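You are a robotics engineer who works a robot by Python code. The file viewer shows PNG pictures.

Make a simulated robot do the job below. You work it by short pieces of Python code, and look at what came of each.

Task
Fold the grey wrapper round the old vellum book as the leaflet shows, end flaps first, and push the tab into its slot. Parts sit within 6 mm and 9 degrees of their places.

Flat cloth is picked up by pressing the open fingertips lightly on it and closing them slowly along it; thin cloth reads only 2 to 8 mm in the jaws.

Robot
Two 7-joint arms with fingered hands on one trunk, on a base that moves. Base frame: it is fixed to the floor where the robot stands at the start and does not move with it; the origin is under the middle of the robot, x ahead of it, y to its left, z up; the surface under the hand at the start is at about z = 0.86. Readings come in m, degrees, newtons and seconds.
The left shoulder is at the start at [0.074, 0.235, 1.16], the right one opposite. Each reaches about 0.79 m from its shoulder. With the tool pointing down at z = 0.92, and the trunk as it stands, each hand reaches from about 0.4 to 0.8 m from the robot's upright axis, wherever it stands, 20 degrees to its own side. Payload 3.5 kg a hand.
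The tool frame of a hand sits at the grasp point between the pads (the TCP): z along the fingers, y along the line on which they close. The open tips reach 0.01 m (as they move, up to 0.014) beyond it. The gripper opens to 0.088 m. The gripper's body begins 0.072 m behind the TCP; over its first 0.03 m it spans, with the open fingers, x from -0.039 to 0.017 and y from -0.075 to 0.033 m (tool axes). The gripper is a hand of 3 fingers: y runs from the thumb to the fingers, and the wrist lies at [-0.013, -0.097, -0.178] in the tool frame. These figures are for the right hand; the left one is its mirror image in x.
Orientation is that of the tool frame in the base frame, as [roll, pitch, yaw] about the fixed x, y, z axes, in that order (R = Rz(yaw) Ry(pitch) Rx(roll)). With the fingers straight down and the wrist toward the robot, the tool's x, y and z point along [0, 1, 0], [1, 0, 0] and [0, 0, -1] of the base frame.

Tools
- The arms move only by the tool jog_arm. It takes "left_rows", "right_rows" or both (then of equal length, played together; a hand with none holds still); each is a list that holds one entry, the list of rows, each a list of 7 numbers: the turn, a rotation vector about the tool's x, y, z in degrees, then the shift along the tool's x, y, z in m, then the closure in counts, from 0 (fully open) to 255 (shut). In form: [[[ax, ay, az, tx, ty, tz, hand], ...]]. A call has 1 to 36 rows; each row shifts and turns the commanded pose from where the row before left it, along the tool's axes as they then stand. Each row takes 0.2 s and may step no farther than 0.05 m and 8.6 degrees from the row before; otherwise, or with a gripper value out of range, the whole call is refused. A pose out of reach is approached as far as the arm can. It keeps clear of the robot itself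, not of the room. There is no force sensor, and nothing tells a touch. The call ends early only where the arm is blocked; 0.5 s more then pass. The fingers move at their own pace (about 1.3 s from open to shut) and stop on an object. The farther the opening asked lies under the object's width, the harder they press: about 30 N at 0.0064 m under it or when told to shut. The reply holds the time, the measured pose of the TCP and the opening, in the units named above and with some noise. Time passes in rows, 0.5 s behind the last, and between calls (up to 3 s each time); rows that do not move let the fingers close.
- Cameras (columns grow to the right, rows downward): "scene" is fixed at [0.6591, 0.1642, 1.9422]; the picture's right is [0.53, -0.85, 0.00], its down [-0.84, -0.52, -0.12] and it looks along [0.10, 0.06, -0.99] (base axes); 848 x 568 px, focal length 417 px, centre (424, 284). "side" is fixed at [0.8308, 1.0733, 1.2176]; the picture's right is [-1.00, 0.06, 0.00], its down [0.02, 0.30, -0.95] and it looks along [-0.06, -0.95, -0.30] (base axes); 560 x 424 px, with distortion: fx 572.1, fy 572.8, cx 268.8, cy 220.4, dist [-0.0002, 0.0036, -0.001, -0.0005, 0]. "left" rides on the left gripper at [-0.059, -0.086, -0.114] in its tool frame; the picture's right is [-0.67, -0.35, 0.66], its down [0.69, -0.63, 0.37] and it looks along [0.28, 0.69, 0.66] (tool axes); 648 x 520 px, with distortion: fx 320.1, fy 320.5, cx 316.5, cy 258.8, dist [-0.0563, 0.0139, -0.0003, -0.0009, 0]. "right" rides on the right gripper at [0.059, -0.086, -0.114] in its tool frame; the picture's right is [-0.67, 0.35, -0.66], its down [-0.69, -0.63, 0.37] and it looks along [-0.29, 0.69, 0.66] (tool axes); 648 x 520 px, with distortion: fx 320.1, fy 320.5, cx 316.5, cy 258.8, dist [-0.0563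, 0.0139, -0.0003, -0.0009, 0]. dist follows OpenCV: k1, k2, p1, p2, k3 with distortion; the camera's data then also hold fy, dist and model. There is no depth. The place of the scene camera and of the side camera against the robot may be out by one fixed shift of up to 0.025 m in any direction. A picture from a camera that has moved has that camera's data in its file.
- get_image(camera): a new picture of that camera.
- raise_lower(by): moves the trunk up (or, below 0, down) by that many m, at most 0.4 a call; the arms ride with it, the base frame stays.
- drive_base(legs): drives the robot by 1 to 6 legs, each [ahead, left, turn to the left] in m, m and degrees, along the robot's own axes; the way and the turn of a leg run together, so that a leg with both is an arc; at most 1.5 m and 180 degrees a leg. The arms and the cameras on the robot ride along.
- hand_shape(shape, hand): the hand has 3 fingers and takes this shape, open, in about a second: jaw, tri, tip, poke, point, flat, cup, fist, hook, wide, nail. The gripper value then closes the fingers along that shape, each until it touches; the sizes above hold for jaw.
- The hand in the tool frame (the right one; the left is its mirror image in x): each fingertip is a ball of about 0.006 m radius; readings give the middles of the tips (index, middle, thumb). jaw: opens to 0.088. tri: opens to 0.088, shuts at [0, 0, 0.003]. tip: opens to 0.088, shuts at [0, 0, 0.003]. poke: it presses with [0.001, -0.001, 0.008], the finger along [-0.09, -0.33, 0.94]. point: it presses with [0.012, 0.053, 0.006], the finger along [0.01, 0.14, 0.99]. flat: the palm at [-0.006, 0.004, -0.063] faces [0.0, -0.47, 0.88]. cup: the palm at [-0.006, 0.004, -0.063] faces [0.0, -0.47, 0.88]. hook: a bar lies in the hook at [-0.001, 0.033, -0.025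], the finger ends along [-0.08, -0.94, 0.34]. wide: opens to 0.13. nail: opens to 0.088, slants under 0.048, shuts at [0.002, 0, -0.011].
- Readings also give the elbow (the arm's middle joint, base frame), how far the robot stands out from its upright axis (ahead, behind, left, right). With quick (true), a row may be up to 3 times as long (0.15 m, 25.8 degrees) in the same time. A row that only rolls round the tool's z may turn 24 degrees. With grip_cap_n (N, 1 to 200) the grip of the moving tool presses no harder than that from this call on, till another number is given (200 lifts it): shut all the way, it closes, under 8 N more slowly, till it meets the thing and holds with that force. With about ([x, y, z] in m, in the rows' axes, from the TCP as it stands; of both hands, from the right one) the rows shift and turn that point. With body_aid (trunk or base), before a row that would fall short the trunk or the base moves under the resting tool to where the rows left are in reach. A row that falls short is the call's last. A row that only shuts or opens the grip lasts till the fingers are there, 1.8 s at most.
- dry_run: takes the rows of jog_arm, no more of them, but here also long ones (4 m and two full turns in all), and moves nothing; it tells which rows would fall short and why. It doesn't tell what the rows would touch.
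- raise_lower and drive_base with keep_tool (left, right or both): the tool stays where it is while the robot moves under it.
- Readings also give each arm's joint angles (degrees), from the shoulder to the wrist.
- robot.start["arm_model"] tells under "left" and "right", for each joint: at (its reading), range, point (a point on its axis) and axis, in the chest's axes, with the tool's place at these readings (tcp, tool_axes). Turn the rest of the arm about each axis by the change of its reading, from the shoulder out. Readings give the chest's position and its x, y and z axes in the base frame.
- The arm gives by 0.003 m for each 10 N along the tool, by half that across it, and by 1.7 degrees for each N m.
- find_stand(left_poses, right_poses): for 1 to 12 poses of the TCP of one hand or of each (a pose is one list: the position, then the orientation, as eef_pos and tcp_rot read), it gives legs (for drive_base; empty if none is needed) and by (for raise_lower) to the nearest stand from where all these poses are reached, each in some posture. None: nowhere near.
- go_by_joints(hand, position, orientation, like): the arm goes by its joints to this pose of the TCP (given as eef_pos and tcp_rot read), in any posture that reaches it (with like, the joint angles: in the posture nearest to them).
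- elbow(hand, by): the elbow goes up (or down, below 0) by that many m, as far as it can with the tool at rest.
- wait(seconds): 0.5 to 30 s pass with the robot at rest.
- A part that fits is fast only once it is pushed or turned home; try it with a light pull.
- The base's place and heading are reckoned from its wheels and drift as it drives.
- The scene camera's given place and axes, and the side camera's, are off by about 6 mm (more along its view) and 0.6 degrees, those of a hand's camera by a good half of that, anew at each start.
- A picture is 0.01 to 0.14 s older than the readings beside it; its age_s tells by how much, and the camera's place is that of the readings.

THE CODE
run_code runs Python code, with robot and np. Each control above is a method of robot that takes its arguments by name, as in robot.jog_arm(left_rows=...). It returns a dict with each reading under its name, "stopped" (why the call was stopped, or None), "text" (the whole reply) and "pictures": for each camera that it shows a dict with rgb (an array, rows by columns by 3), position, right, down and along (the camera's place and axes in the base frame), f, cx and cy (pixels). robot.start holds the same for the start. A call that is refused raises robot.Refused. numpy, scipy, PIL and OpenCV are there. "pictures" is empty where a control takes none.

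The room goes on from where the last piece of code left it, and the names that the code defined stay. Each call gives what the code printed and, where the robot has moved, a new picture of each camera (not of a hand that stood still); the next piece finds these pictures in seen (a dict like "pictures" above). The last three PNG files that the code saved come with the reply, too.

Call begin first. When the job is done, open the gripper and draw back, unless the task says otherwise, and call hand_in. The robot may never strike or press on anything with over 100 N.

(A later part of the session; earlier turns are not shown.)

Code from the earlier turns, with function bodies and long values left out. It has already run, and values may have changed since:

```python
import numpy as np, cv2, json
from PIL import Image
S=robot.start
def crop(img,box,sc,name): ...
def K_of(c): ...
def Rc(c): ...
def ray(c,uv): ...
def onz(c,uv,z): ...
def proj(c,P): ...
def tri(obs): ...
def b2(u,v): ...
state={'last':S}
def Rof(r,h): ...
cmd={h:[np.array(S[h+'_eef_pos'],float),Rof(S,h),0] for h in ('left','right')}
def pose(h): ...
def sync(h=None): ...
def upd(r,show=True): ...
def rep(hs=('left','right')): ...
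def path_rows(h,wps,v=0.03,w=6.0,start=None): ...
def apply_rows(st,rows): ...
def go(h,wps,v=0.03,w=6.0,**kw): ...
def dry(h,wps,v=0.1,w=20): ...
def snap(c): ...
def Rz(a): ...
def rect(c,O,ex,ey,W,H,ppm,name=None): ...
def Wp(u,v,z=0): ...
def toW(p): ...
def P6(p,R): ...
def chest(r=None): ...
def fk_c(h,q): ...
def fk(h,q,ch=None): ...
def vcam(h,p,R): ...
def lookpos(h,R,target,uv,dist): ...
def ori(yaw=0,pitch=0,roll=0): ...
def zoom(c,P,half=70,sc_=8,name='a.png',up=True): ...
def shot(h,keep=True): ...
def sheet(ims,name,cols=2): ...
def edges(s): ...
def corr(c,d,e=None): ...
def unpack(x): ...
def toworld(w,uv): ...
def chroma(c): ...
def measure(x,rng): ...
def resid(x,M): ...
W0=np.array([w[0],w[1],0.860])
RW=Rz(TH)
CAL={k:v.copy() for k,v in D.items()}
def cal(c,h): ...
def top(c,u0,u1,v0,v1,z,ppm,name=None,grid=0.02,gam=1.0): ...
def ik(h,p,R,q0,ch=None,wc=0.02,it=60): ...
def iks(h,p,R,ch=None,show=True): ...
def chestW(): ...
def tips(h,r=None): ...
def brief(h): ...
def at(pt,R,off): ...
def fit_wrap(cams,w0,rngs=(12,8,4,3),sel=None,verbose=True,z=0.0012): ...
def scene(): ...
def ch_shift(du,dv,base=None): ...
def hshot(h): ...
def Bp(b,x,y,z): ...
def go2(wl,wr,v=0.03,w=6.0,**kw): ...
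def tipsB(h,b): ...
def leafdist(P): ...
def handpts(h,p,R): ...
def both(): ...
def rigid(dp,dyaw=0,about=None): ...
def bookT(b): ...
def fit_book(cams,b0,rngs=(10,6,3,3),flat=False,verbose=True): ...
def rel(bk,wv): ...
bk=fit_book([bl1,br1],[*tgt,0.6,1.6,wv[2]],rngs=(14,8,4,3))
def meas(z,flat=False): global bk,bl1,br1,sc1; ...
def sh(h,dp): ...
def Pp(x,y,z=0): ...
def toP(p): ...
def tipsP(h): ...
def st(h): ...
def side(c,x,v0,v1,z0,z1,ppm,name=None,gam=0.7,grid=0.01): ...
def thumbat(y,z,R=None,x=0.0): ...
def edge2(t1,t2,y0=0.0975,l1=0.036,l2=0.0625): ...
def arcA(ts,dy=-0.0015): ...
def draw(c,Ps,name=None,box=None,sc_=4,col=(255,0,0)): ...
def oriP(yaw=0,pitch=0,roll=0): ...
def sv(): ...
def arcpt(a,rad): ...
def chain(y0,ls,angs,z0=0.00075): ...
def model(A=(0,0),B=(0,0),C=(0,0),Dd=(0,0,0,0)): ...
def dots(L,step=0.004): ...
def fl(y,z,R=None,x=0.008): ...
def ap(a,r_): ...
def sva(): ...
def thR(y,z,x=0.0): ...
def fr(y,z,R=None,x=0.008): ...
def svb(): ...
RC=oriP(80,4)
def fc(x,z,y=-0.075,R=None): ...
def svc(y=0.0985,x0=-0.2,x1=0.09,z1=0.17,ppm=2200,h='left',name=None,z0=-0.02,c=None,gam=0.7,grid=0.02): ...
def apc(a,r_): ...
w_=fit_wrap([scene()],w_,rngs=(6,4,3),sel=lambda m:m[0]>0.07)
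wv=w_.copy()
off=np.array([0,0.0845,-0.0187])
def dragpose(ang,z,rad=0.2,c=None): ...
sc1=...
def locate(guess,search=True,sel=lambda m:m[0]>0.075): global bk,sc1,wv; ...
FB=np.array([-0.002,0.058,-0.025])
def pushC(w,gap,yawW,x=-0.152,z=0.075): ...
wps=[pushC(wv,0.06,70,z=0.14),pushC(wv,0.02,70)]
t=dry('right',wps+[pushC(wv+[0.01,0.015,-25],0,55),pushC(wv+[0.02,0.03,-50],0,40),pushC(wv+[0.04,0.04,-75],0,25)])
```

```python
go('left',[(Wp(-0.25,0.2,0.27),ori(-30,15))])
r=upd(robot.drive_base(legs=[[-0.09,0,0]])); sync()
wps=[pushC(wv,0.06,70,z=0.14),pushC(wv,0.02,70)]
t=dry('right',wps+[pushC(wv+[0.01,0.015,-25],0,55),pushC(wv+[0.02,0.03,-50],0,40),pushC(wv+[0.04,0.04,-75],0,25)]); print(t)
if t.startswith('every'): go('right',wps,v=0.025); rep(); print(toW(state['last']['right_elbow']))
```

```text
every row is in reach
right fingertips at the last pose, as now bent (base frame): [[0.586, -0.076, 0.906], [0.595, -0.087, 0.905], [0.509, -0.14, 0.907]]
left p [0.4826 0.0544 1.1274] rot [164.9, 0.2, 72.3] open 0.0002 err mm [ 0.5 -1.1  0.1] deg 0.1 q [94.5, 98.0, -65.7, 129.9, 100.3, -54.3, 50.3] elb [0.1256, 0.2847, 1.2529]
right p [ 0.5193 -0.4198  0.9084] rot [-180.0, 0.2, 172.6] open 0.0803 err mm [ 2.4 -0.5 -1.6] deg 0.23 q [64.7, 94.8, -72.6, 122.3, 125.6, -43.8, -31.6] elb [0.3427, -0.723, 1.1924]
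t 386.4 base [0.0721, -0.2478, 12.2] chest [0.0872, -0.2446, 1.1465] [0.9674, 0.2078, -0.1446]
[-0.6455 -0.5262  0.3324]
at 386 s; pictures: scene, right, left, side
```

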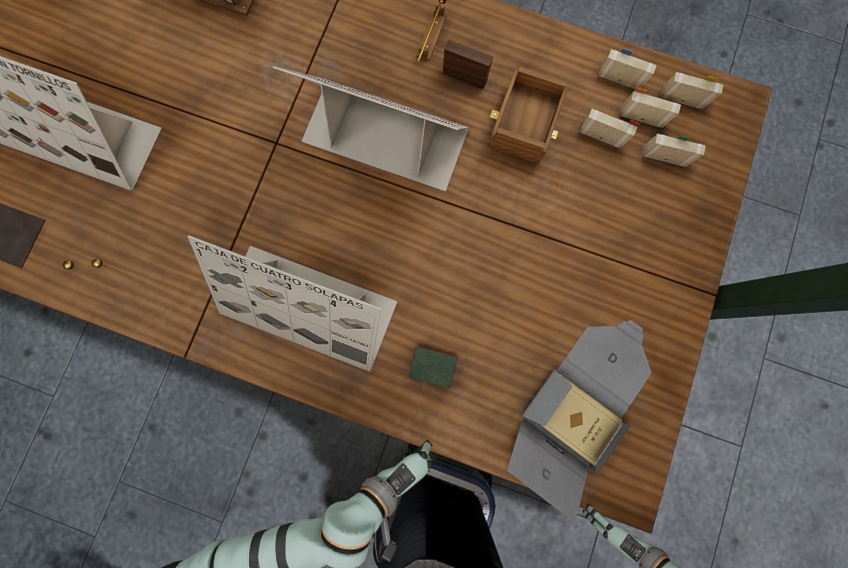

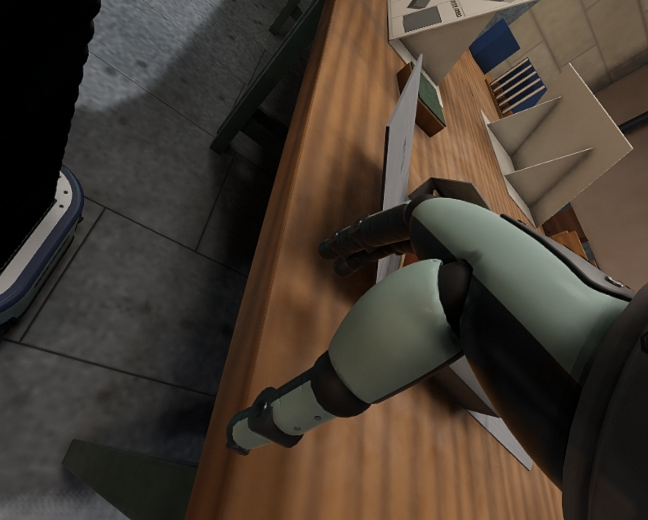

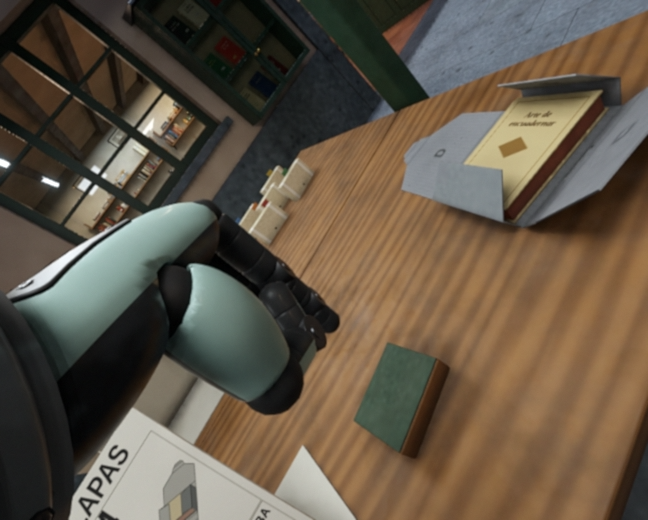

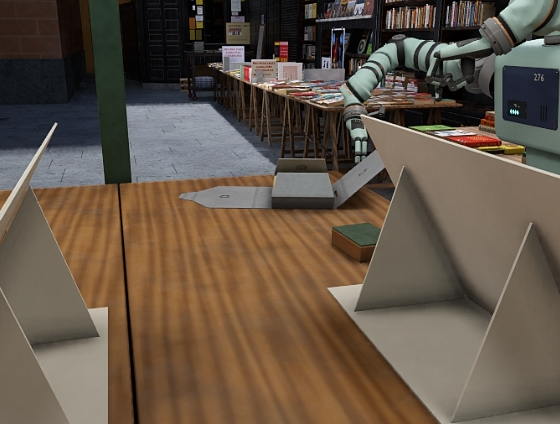

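```python
def rotw(w,da,c0=(0.04,0)):
    c=np.array(w[:2])+Rz(w[2]).apply([*c0,0])[:2]; p=c+Rz(da).apply([*(np.array(w[:2])-c),0])[:2]; return np.array([*p,w[2]+da])
def yawfor(w): return 70+(w[2]+17.5)*0.6
go('right',[pushC(wv,0.0,70)],v=0.008)
for k in range(2):
    ws=[rotw(wv,-a) for a in np.arange(2.5,15.1,2.5)]
    go('right',[pushC(w1,0.0,yawfor(w1))+(None,1) for w1 in ws]); print('pred',ws[-1])
    locate(ws[-1])
```

```text
pred [ -0.2031  -0.1369 -32.5436]
wrap [-205.5 -125.8  -28.7] [90] rms 0.32
book [-203.3 -123.4  -28.7] rel [0.7 3.2 0. ]
pred [ -0.1993  -0.1174 -43.7204]
wrap [-196.6 -106.1  -40.1] [90] rms 0.32
book [-194.1 -104.   -40. ] rel [0.5 3.1 0.1]
at 394 s; pictures: scene, right, side
```

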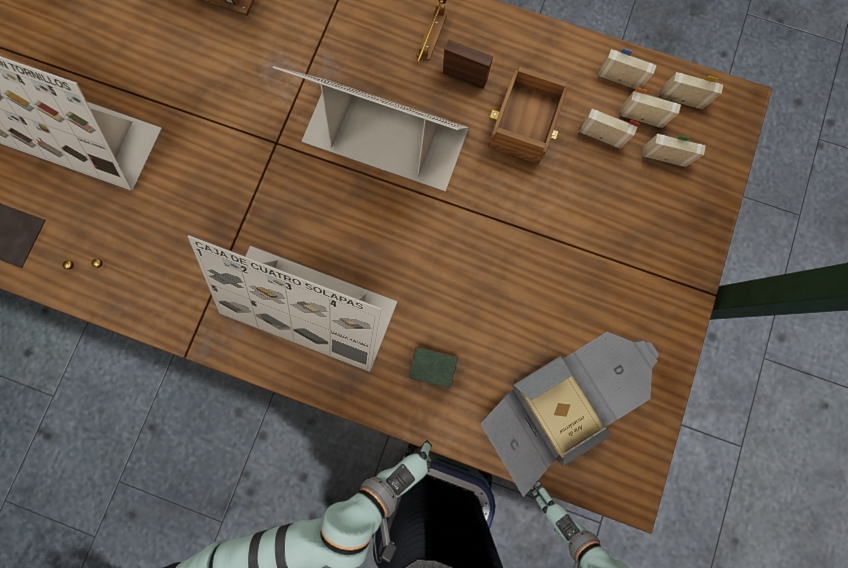

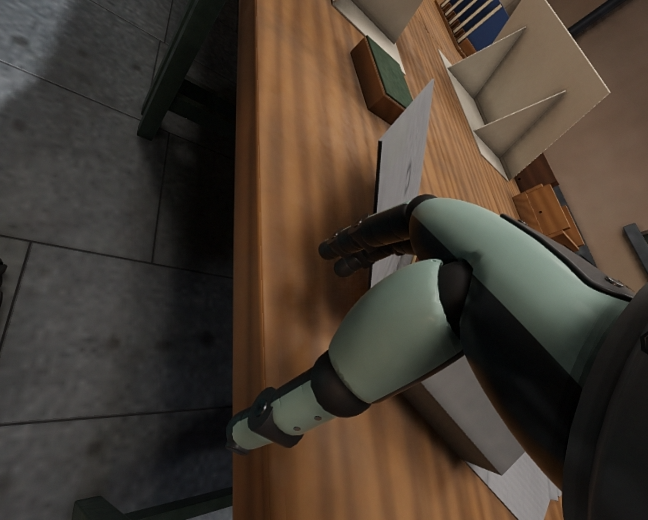

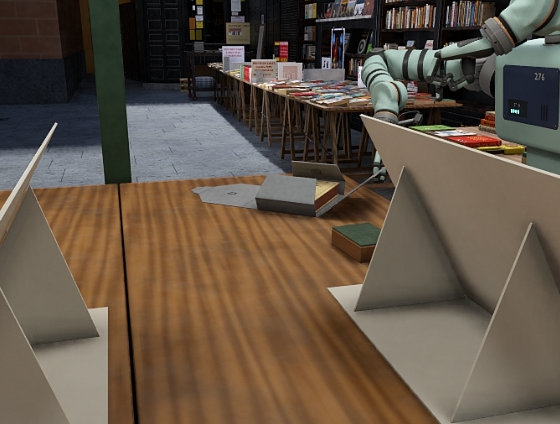

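```python
for k in range(5):
    da=min(14,wv[2]+89.5)
    if da<0.7: break
    n=max(2,int(da/2)); ws=[rotw(wv,-a,(0.10,0)) for a in np.linspace(da/n,da,n)]
    wps=[pushC(w1,0.001,yawfor(w1))+(None,1) for w1 in ws]
    t=dry('right',wps)
    if not t.startswith('every'): print(t); break
    go('right',wps); locate(ws[-1])
rep(['right']); print(toW(state['last']['right_elbow']))
```

```text
wrap [-178.6  -87.6  -54. ] [90] rms 0.28
book [-176.1  -86.   -53.8] rel [0.2 3.  0.2]
wrap [-157.   -75.4  -67.6] [90] rms 0.28
book [-154.2  -73.9  -67.5] rel [-0.3  3.2  0.1]
wrap [-132.5  -67.6  -81.6] [90] rms 0.26
book [-129.4  -66.7  -81.5] rel [-0.5  3.1  0.1]
wrap [-117.5  -64.8  -89.6] [90] rms 0.27
book [-114.6  -64.2  -89.5] rel [-0.6  2.9  0.1]
right p [ 0.5818 -0.0692  0.9099] rot [-179.6, 0.5, 129.3] open 0.0801 err mm [ 1.3  0.5 -0.1] deg 0.64 q [88.6, 27.9, -77.3, 89.5, 72.7, -74.9, 82.3] elb [0.4919, -0.4259, 1.1227]
t 405.7 base [0.0721, -0.2478, 12.2] chest [0.086, -0.2434, 1.1467] [0.9676, 0.2076, -0.1438]
[-0.4357 -0.2684  0.2627]
at 406 s; pictures: scene, right, side
```

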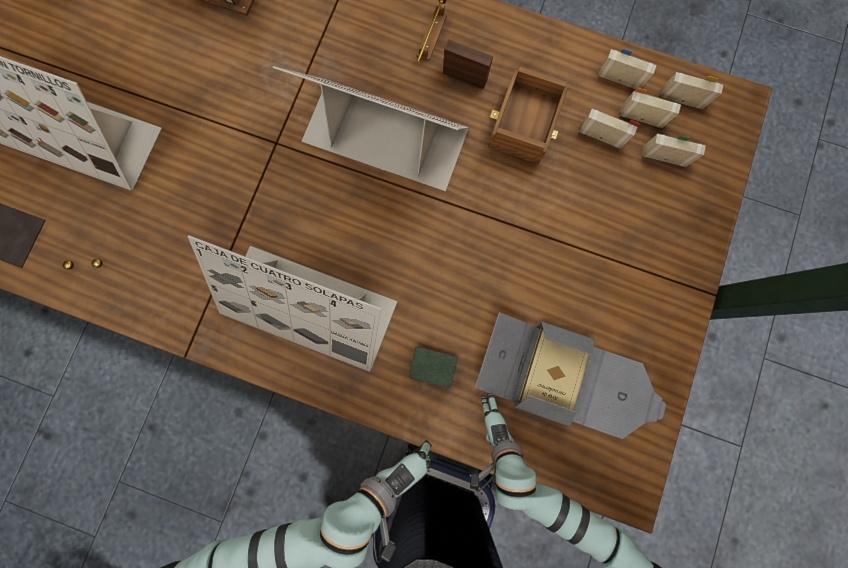

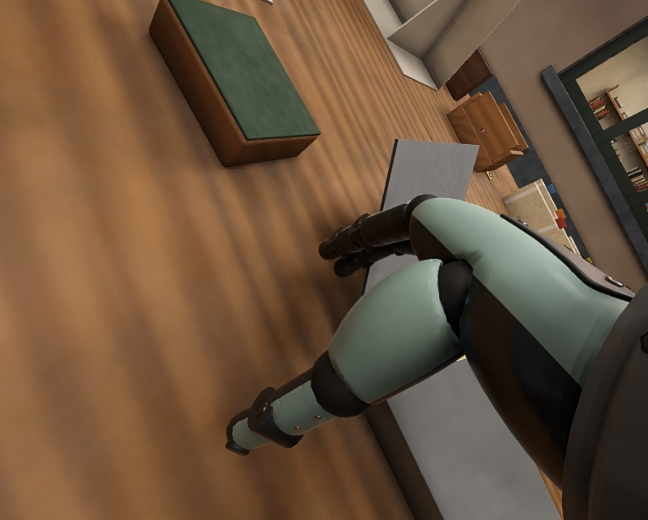

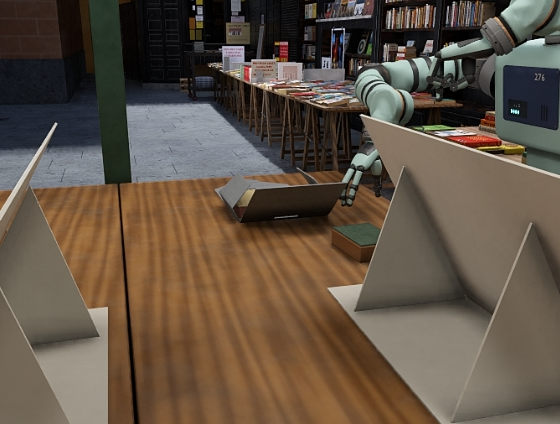

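```python
go('right',[(sh('right',[-0.04,0,0.0]),None),(sh('right',[-0.05,-0.1,0.16]),ori(20,0)),(Wp(-0.36,-0.25,0.25),ori(60,-10))],v=0.025)
c=hshot('right'); Image.fromarray((255*(c['rgb']/255.)**0.6).astype(np.uint8)).resize((1296,1040),Image.BICUBIC).save('a.png'); cfoot=c
```

```text
at 413 s; pictures: scene, right, side, a.png
```

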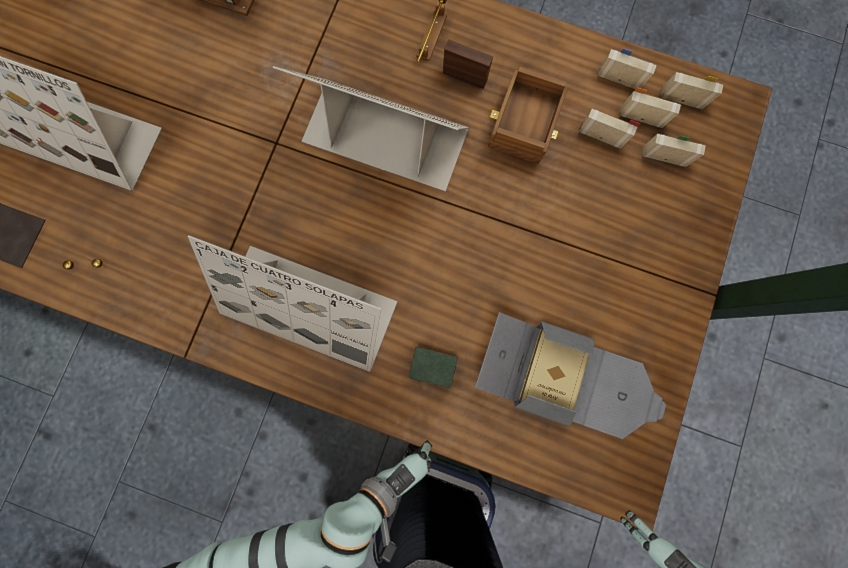

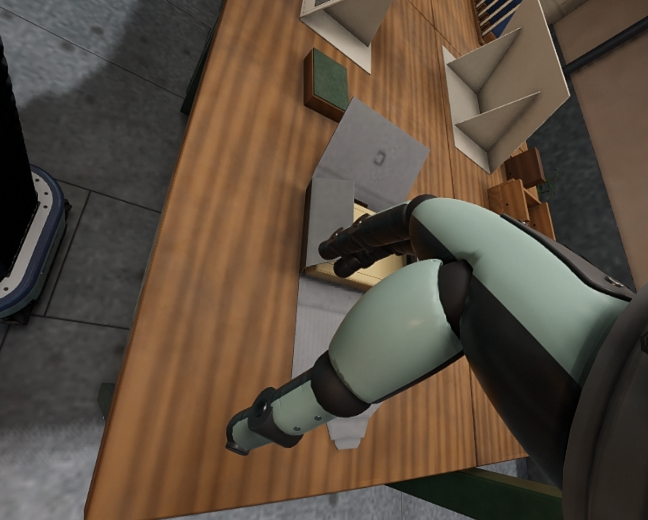

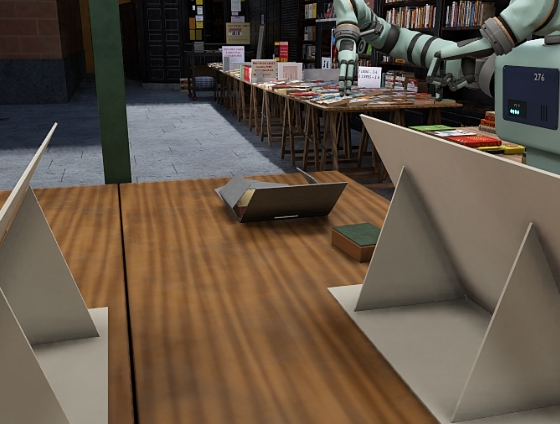

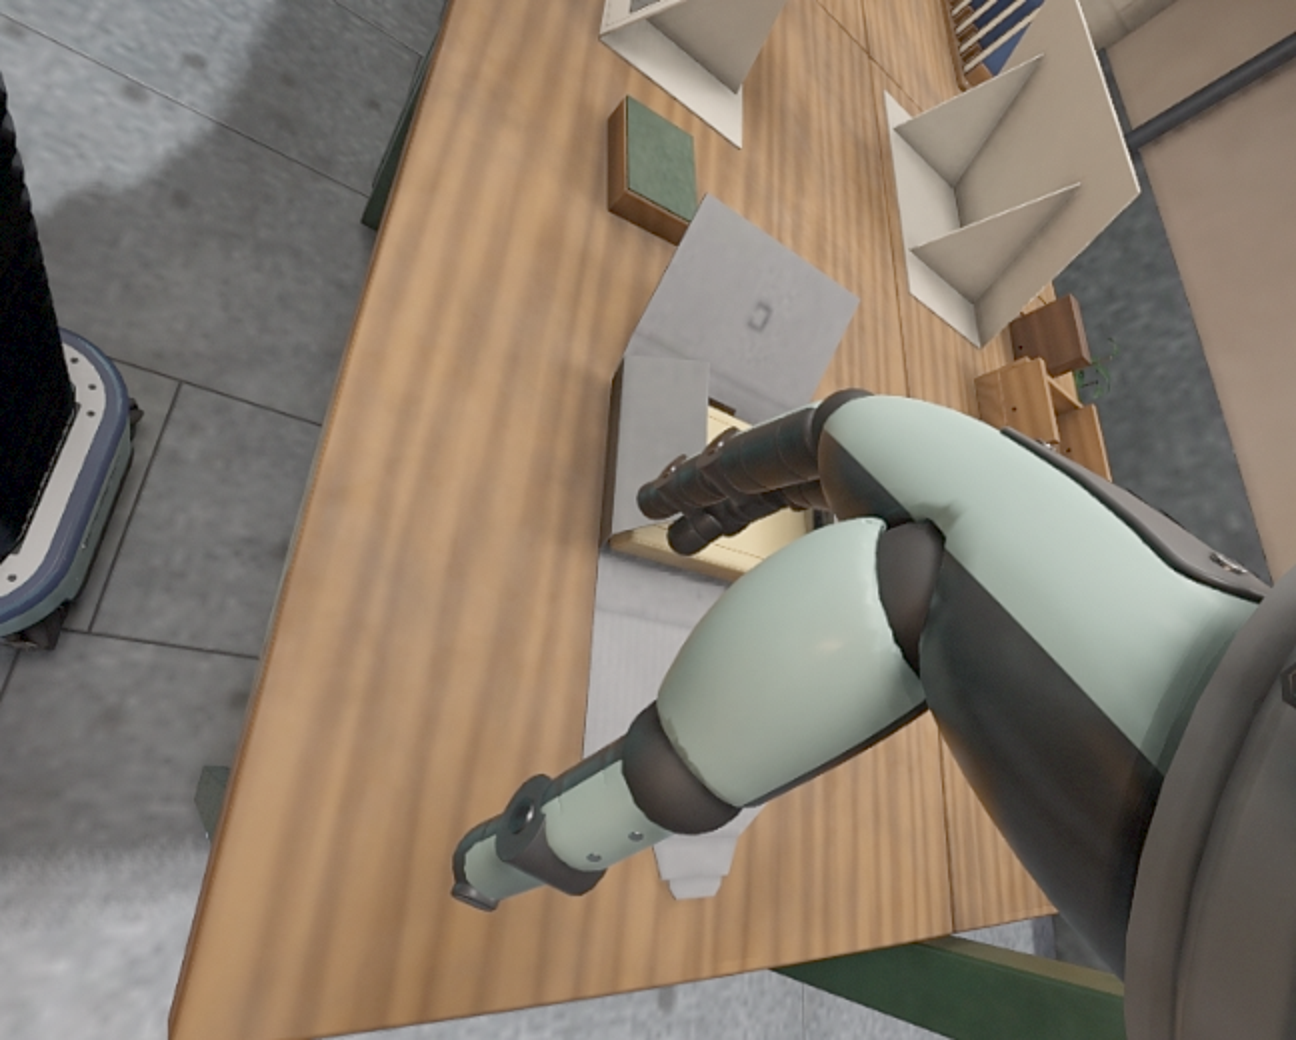

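```python
foot=toW(onz(cfoot,(98,398),0)); print('foot',foot)
fronts=[toW(onz(cfoot,uv,z)) for uv,z in (((72,205),0.03),((28,323),0.03),((62,250),0.12),((62,250),0.2))]; print(fronts)
bp=toW([*state['last']['robot x, y, heading'][:2],0]); print('axis',bp)
front=max(f[0] for f in fronts[:3]); ahead=min(0.135,foot[0]-0.045-front); print('ahead',ahead)
go('right',[(Wp(-0.36,-0.22,0.25),ori(20,10))])
r=upd(robot.drive_base(legs=[[0,-0.18,0],[float(ahead),0,0]])); sync(); rep(); print(toW([*r['robot x, y, heading'][:2],0]))
```

```text
foot [-0.3704 -0.3832 -0.86  ]
[array([-0.5928,  0.1924, -0.83  ]), array([-0.5944, -0.1909, -0.83  ]), array([-0.5661,  0.0156, -0.74  ]), array([-0.557 , -0.0052, -0.66  ])]
axis [-0.8071 -0.0038 -0.86  ]
ahead 0.135
left p [ 0.6455 -0.0862  1.1279] rot [164.8, 0.1, 72.7] open 0.0002 err mm [0. 0. 0.] deg 0.0 q [95.3, 98.2, -66.7, 130.1, 100.1, -54.0, 50.4] elb [0.2817, 0.1398, 1.2542]
right p [ 0.7232 -0.501   1.1104] rot [169.9, 0.3, 122.6] open 0.0801 err mm [0. 0. 0.] deg 0.0 q [83.9, 94.2, -52.0, 133.6, 98.8, -71.7, 69.8] elb [0.5239, -0.8495, 1.234]
t 419.7 base [0.2435, -0.3912, 12.3] chest [0.2525, -0.3864, 1.1473] [0.9665, 0.2127, -0.1436]
[-0.6707 -0.1808 -0.86  ]
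at 420 s; pictures: scene, right, left, side
```

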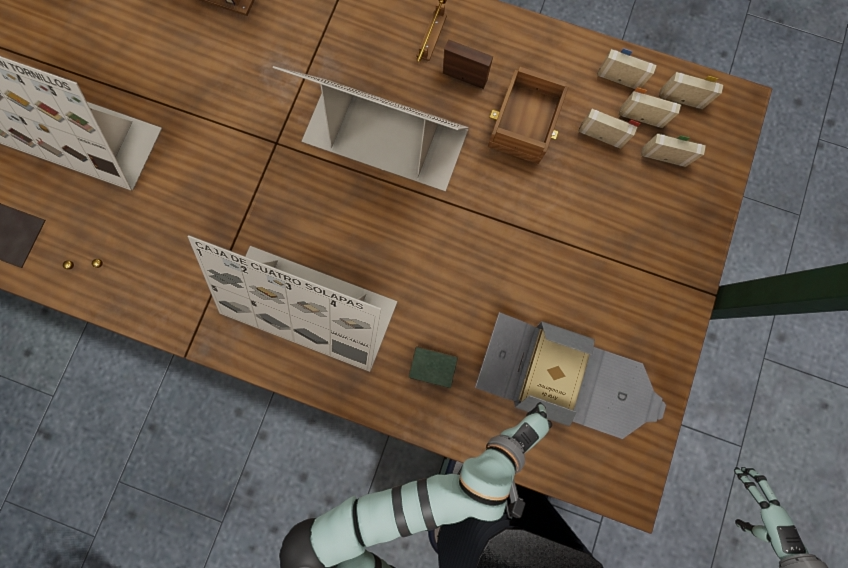

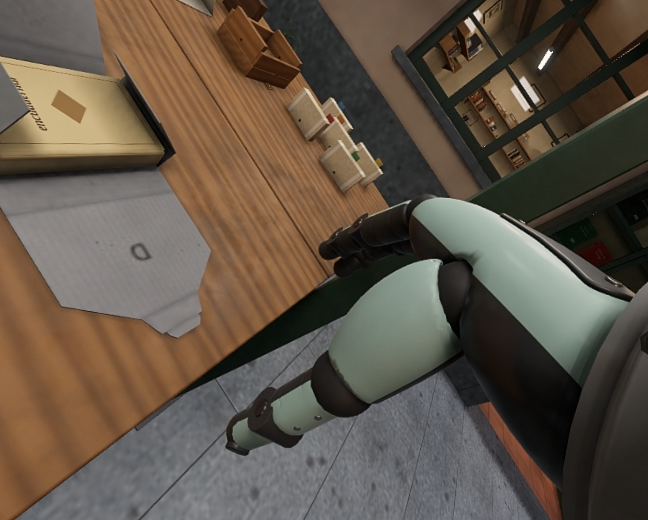

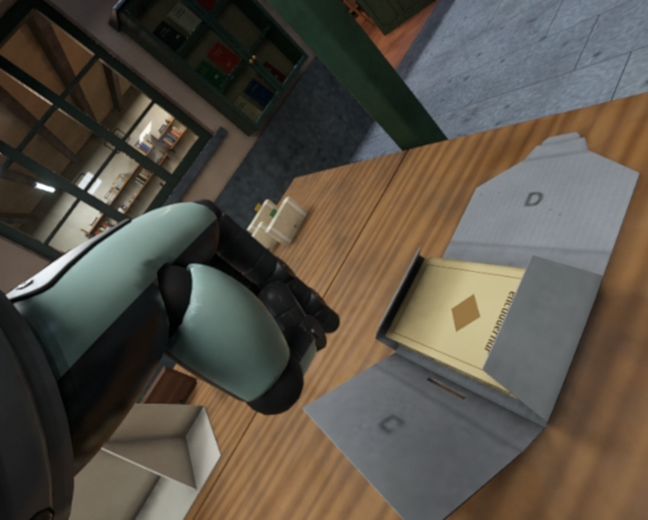

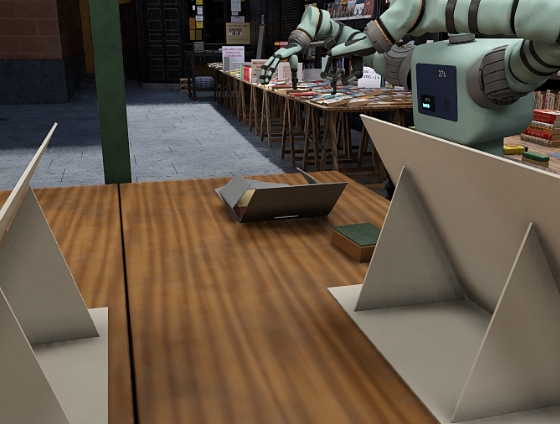

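```python
go('left',[(Wp(-0.2,0.02,0.2),ori(-20,10,-10))]); go('left',[(None,None,None,2)])
locate(wv)
for h in ('left','right'):
    c=hshot(h); b_=fit_book([c],bk,rngs=(14,8,4,3)); 
    try: fit_wrap([c],wv,rngs=(8,4,3),sel=lambda m:m[0]>0.075)
    except Exception as e: print(e)
print(state['last']['left_fingertips'])
def oriW(yaw=0,pitch=0,roll=0): return ori(yaw+wv[2]+90,pitch,roll)
PKL=np.array(state['last']['left_fingertips'][0]); RK=oriW(-10,12,-22)
wps=[(at(Pp(-0.078,0.003,0.10),RK,PKL),RK),(at(Pp(-0.075,0.003,0.026),RK,PKL),RK)]
print(dry('left',wps))
```

```text
wrap [-117.5  -64.8  -89.6] [90] rms 0.27
book [-114.6  -64.2  -89.5] rel [-0.5  2.9  0.1]
book [-113.   -63.    31.8   -0.7   -1.1  -89.9] [95] rms 0.14
wrap [-117.3  -62.1  -89.4] [81] rms 0.44
book [-120.   -67.2   35.2   -0.1   -0.7  -89.4] [84] rms 0.17
wrap [-120.8  -62.3  -89.4] [81] rms 0.45
[[-0.0033, 0.0007, 0.0023], [0.0083, -0.0023, -0.0397], [-0.0046, -0.0015, -0.0346]]
every row is in reach
left fingertips at the last pose, as now bent (base frame): [[0.745, -0.084, 0.885], [0.732, -0.06, 0.918], [0.735, -0.074, 0.92]]
at 426 s; pictures: scene, left, side
```

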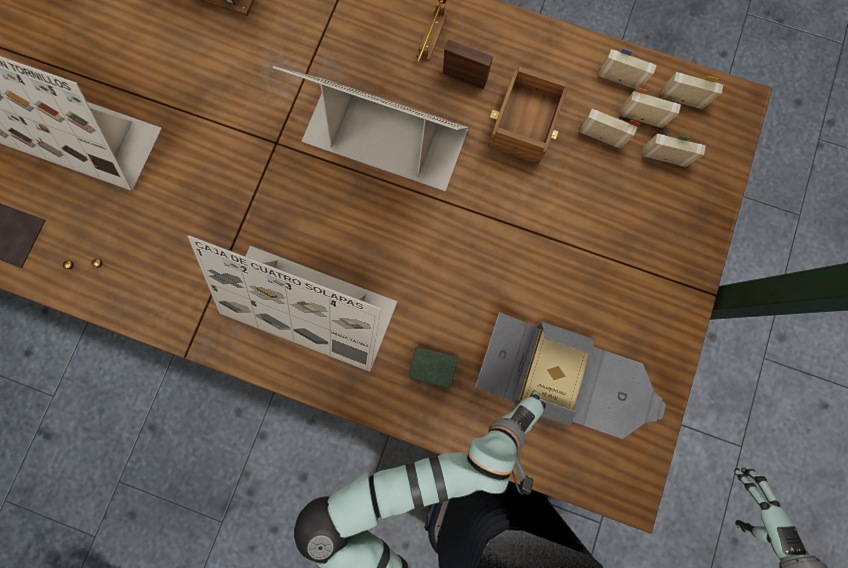

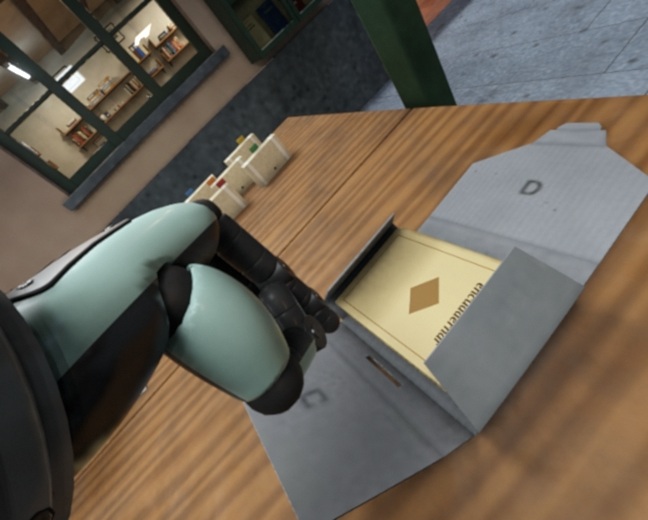

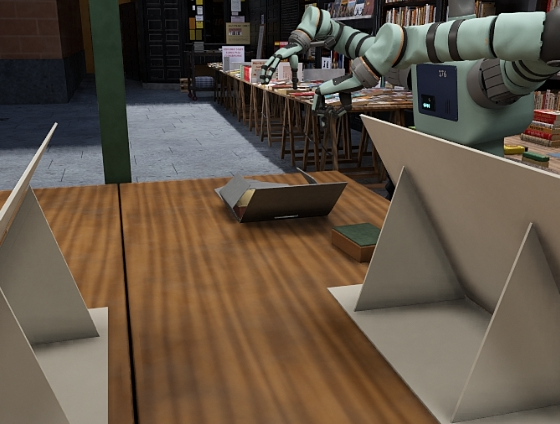

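```python
def shiftW(d):
    global W0
    dw=RW.apply([d[0],d[1],0]); W0=W0+dw
    for n in ('scene','side'): CAL[n][:3]+=Rc(S['pictures'][n]).T@dw
shiftW([-0.0013,0.002]); locate(wv)
go('left',[(at(Pp(-0.080,0.003,0.10),RK,PKL),RK),(at(Pp(-0.077,0.003,0.05),RK,PKL),RK)],v=0.02); st('left')
go('left',[(at(Pp(-0.076,0.003,0.027),RK,PKL),RK,None,4)]); st('left')
w_ref=wv.copy()
for x in (-0.072,-0.069,-0.067,-0.065,-0.063):
    go('left',[(at(Bp(w_ref,x,0.003,0.027),RK,PKL),RK,None,2)]); st('left'); locate(wv)
    if rel(bk,wv)[0]>1.7: break
```

```text
wrap [-117.5  -64.8  -89.6] [90] rms 0.28
book [-114.5  -64.2  -89.6] rel [-0.6  3.   0.1]
l cmdP [-81.    2.5  50.7] err [ 0.7 -1.7  0.4] rot [-0.1 -0.2 -0.3] idx [-75.3   3.7  50.4] thumb [-89.1  -3.9  83.9] tool [-3.3  0.7  2.3] [ -4.6  -1.5 -34.6]
l cmdP [-80.    2.5  27.7] err [0.6 0.1 0.2] rot [-0.  -0.2 -0.3] idx [-76.1   3.6  27.2] thumb [-89.8  -4.   60.7] tool [-3.3  0.7  2.3] [ -4.6  -1.5 -34.6]
l cmdP [-76.    2.5  27.7] err [ 1.5 -1.6 -0.8] rot [-0.1 -0.1 -0.2] idx [-70.3   4.4  26.2] thumb [-84.1  -3.1  59.7] tool [-3.3  0.7  2.3] [ -4.6  -1.5 -34.6]
wrap [-117.5  -64.8  -89.6] [90] rms 0.27
book [-114.6  -64.2  -89.5] rel [-0.6  2.9  0.1]
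l cmdP [-73.    2.5  27.7] err [ 1.7 -1.1 -0.3] rot [ 0.1 -0.1 -0.2] idx [-67.9   4.7  26.7] thumb [-81.6  -2.9  60.2] tool [-3.3  0.7  2.3] [ -4.6  -1.5 -34.6]
wrap [-117.4  -64.8  -89.6] [90] rms 0.27
book [-114.6  -64.2  -89.6] rel [-0.6  2.9  0.1]
l cmdP [-71.    2.5  27.7] err [ 1.  -0.6  0.2] rot [-0.  -0.1 -0.3] idx [-66.4   3.9  27.2] thumb [-80.1  -3.7  60.7] tool [-3.3  0.7  2.3] [ -4.6  -1.5 -34.6]
wrap [-117.5  -64.8  -89.6] [90] rms 0.27
book [-114.6  -64.1  -89.6] rel [-0.6  2.9  0. ]
l cmdP [-69.    2.5  27.7] err [ 0.8 -0.3 -0.1] rot [ 0.1 -0.1 -0.2] idx [-64.7   3.7  26.9] thumb [-78.3  -3.9  60.4] tool [-3.3  0.7  2.3] [ -4.6  -1.5 -34.6]
wrap [-117.5  -64.8  -89.6] [90] rms 0.27
book [-114.6  -64.3  -89.6] rel [-0.5  2.9  0. ]
l cmdP [-67.    2.5  27.7] err [1.4 1.4 0.6] rot [ 0.1 -0.1 -0.2] idx [-65.5   5.3  26.6] thumb [-78.1  -3.2  61.1] tool [-1.8  1.3  2.9] [ -4.6  -1.5 -34.6]
wrap [-117.5  -65.   -89.6] [90] rms 0.27
book [-114.7  -64.8  -89.5] rel [-0.2  2.8  0.1]
at 438 s; pictures: scene, left, side
```

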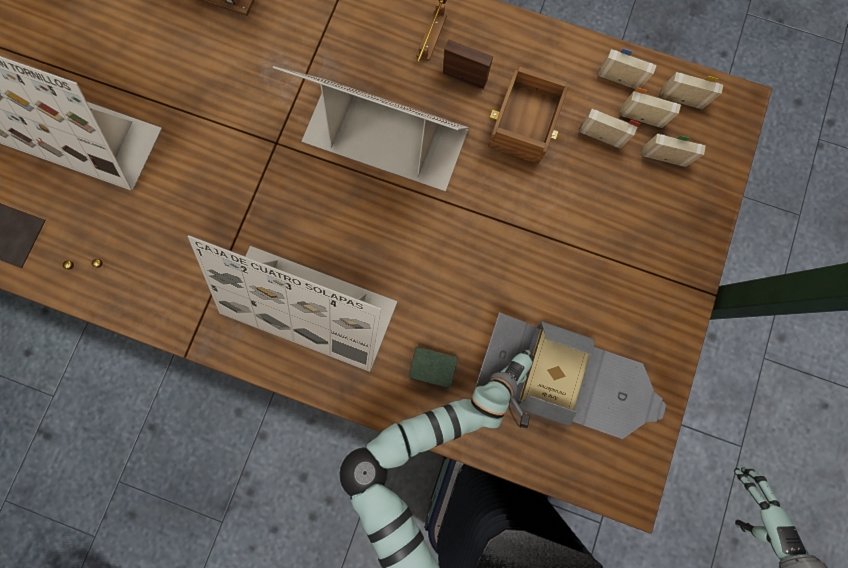

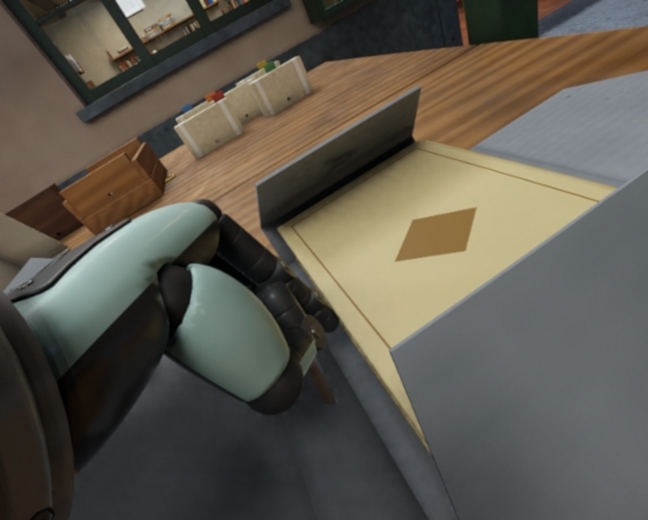

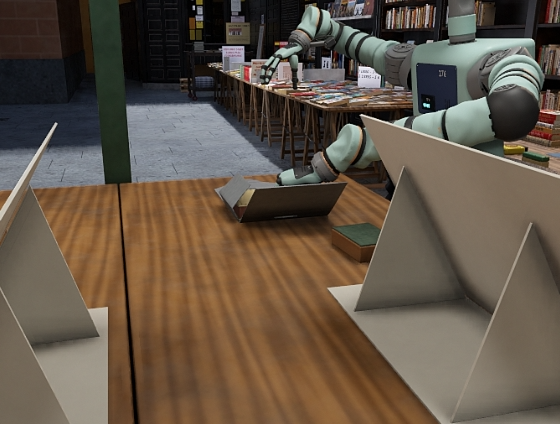

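```python
for x in (-0.0615,-0.060,-0.0585,-0.057,-0.055,-0.053,-0.050):
    go('left',[(at(Bp(w_ref,x,0.003,0.027),RK,PKL),RK,None,2)]); locate(wv)
    if rel(bk,wv)[0]>1.9: break
st('left')
```

```text
wrap [-117.8  -66.7  -89.5] [90] rms 0.27
book [-115.   -66.4  -89.4] rel [-0.3  2.8  0. ]
wrap [-117.8  -67.3  -89.4] [90] rms 0.28
book [-115.3  -67.9  -89.1] rel [0.6 2.5 0.3]
wrap [-118.   -68.1  -89.3] [90] rms 0.28
book [-115.5  -68.8  -88.9] rel [0.8 2.5 0.3]
wrap [-118.1  -69.4  -89. ] [90] rms 0.26
book [-115.7  -70.2  -88.6] rel [0.8 2.4 0.4]
wrap [-117.4  -72.   -89.3] [90] rms 0.25
book [-114.7  -72.8  -89.1] rel [0.8 2.7 0.2]
wrap [-117.6  -73.   -89.1] [90] rms 0.27
book [-115.   -74.   -88.9] rel [1.  2.6 0.2]
wrap [-117.2  -78.6  -88.8] [90] rms 0.26
book [-114.5  -79.6  -88.7] rel [1.1 2.8 0.2]
l cmdP [-67.7   3.3  27.7] err [ 1.2 -2.4 -0.5] rot [ 0.1 -0.1 -0.2] idx [-64.6  -4.2  27.6] thumb [-74.5  -4.1  60.5] tool [-2.4 -8.2 -1.2] [ -5.6  -2.8 -35. ]
at 450 s; pictures: scene, left, side
```

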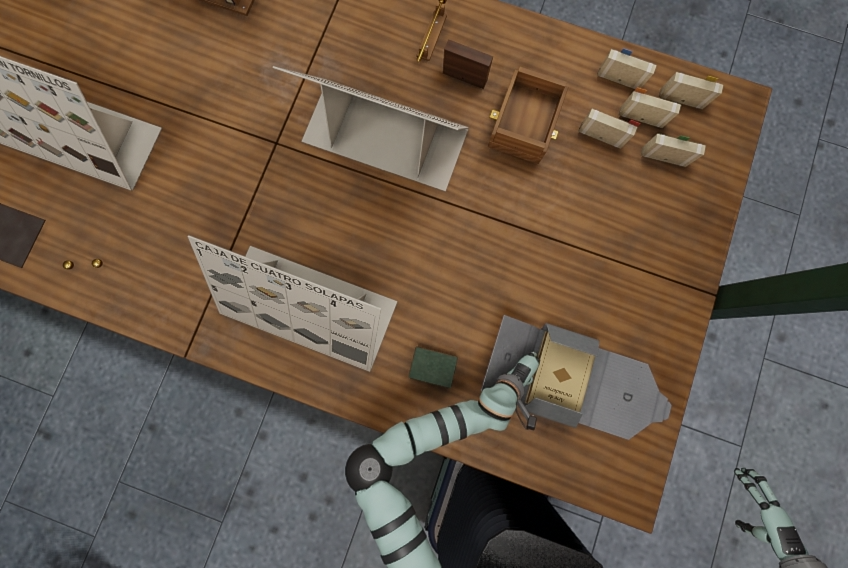

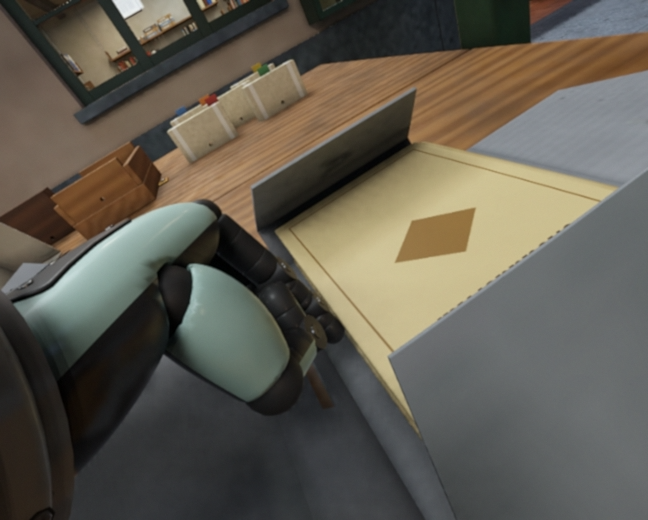

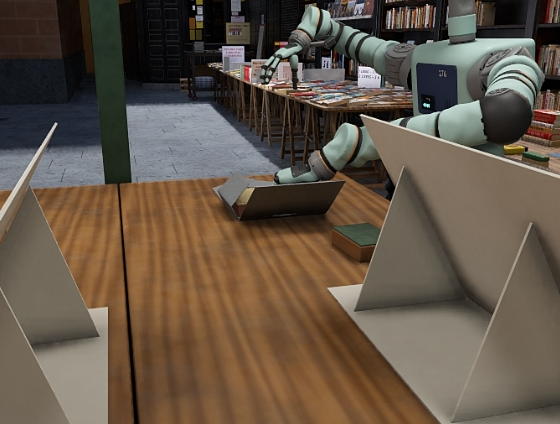

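```python
e1=toW(onz(sc1,(653,532),0.86)); e2=toW(onz(sc1,(716,294),0.86)); print(e1,e2)
for k in range(8):
    d=min(0.012,wv[1]+0.1355)
    if d<0.001: break
    tp=tipsP('left')[0]/1000; ydes=0.003+np.clip((wv[2]+90)*0.008,-0.012,0.012); dy=np.clip(ydes-tp[1],-0.006,0.006)
    Rp=Rz(wv[2]); go('left',[(sh('left',Rp.apply([-0.002,0,0])),None,None,1),(sh('left',Rp.apply([-0.002,dy,0])),None,None,1),(sh('left',Rp.apply([d,dy,0])),None,None,4)]); locate(wv+[0,-d,0])
    if rel(bk,wv)[0]>3.2: break
st('left')
```

```text
[-0.4015 -0.4119  0.    ] [ 0.2173 -0.4116  0.    ]
wrap [-116.4  -90.5  -90.2] [90] rms 0.28
book [-113.9  -91.5  -90. ] rel [1.  2.5 0.3]
wrap [-114.9 -101.9  -90.7] [90] rms 0.29
book [-112.5 -103.3  -90.3] rel [1.4 2.5 0.4]
wrap [-115.1 -112.9  -90. ] [84] rms 0.3
book [-112.6 -114.5  -89.8] rel [1.5 2.5 0.2]
wrap [-116.  -124.6  -89.1] [78] rms 0.26
book [-113.7 -126.2  -88.8] rel [1.6 2.4 0.3]
wrap [-115.6 -135.7  -89.8] [74] rms 0.24
book [-113.1 -137.8  -89.3] rel [2.1 2.5 0.6]
l cmdP [-66.3   7.7  27.7] err [ 2.3 -1.5 -0.4] rot [ 0.1 -0.1 -0.2] idx [-62.7   9.4  25.8] thumb [-73.7   1.4  60.6] tool [-1.4 -0.7  2.1] [ -5.6  -2.8 -35. ]
at 462 s; pictures: scene, left, side
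```

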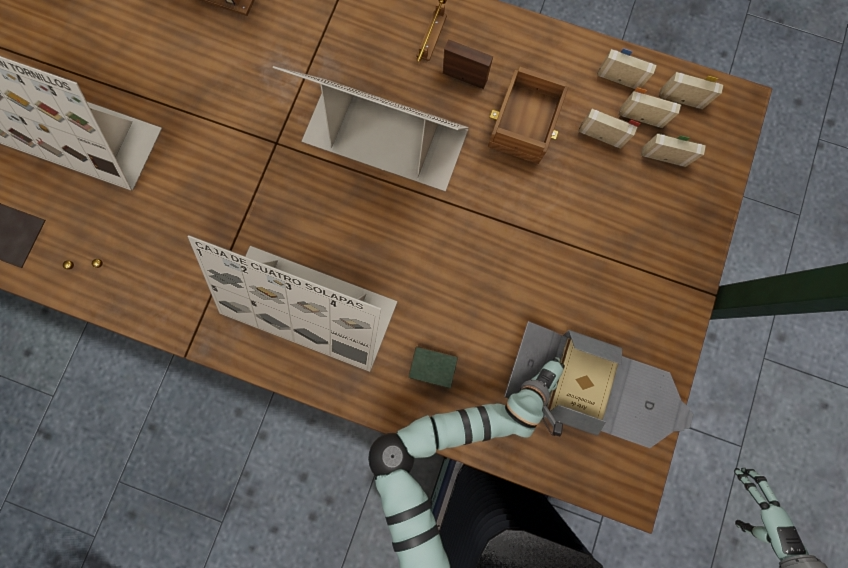

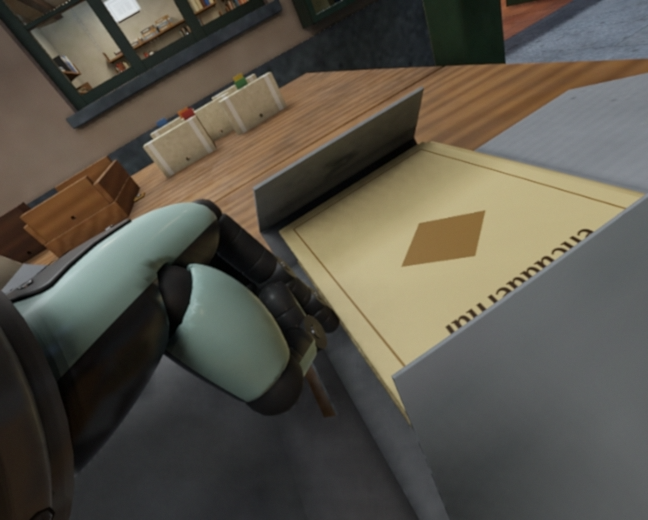

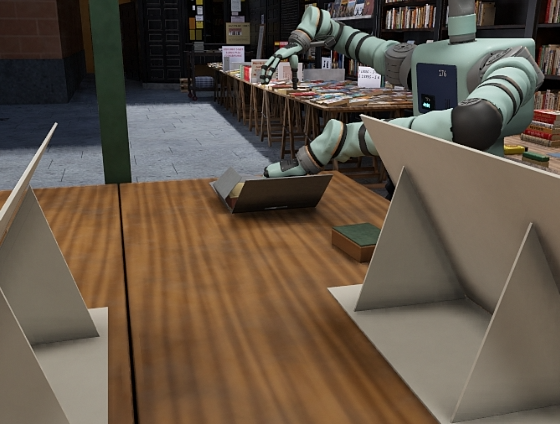

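```python
go('left',[(sh('left',[0,0.010,0]),None,None,2),(sh('left',[0,0.012,0.06]),None),(sh('left',[-0.02,0.10,0.14]),oriW(-30,10,-10))],v=0.02)
upd(robot.hand_shape(shape='flat',hand='left')); cmd['left'][2]=0
upd(robot.hand_shape(shape='wide',hand='right')); cmd['right'][2]=0; upd(robot.wait(seconds=1.0)); sync()
wtab={}
for g in (0,25,50,75,100,125,0):
    r=go('right',[(None,None,g,1),(None,None,g,2)]); wtab[g]=np.array(r['right_fingertips']); print(g,r['right_fingertips'])
locate(wv); print(state['last']['left_fingertips'])
```

```text
0 [[0.0052, 0.0699, -0.0126], [-0.009, 0.0706, -0.0107], [-0.0009, -0.0705, -0.0133]]
25 [[0.005, 0.0643, -0.0071], [-0.0092, 0.0639, -0.0066], [0.0, -0.0648, -0.0067]]
50 [[0.0051, 0.0579, -0.0023], [-0.0094, 0.0581, -0.0014], [0.0002, -0.0579, -0.0024]]
75 [[0.0047, 0.0478, 0.003], [-0.0093, 0.0518, 0.0029], [-0.0004, -0.0519, -0.0002]]
100 [[0.0046, 0.0418, 0.0056], [-0.0093, 0.0441, 0.0032], [-0.0002, -0.0456, 0.0026]]
125 [[0.0055, 0.0382, 0.0038], [-0.0091, 0.0378, 0.0034], [0.0, -0.0357, 0.0031]]
0 [[0.005, 0.0697, -0.0121], [-0.0085, 0.0709, -0.0112], [-0.0004, -0.0713, -0.0131]]
wrap [-115.6 -135.8  -89.9] [74] rms 0.24
book [-113.2 -137.7  -89.4] rel [1.9 2.4 0.5]
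[[-0.0087, 0.0775, -0.0161], [0.009, 0.0873, -0.0132], [-0.0342, 0.0463, -0.0397]]
at 481 s; pictures: scene, right, left, side
```

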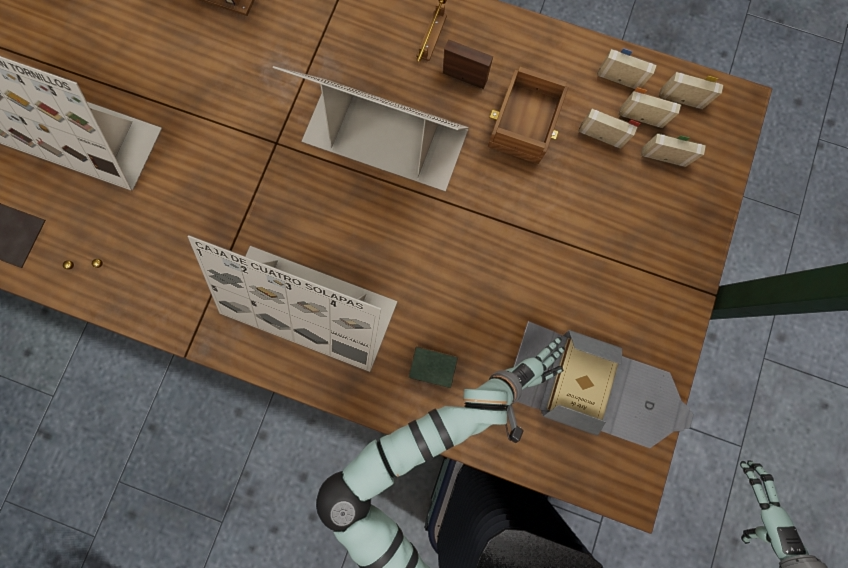

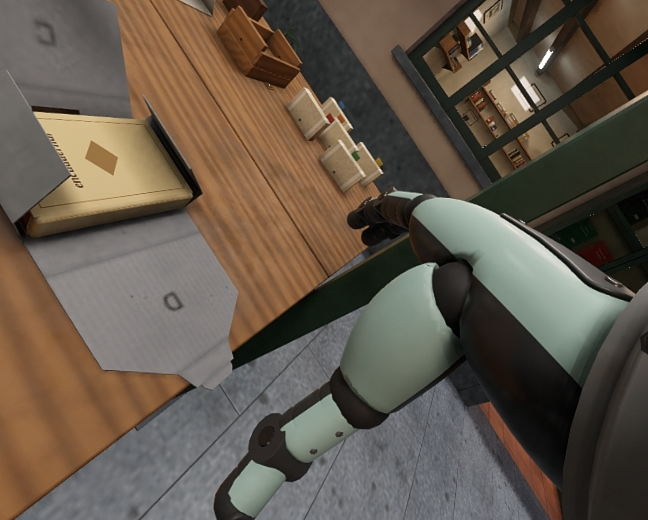

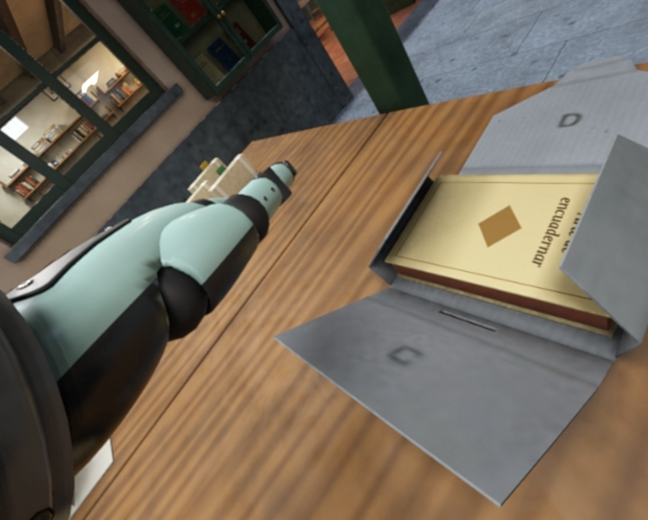

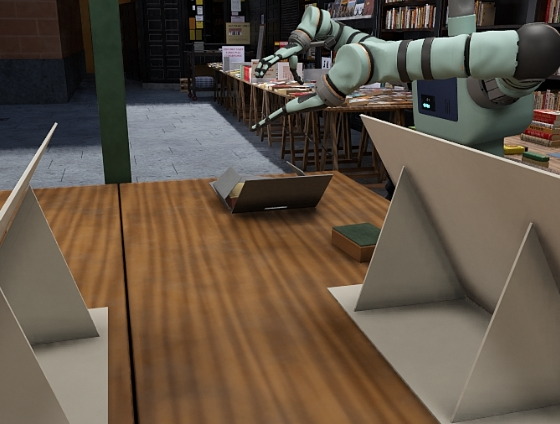

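```python
cl=hshot('left'); cr=hshot('right')
P_=dots(model((67,70),(74,58),(43,0),None))
_=draw(cl,[P_],'a.png',(260,100,648,520),3); _=draw(cr,[P_],'b.png',(0,0,260,260),4)
```

```text
at 481 s; pictures: a.png, b.png
```

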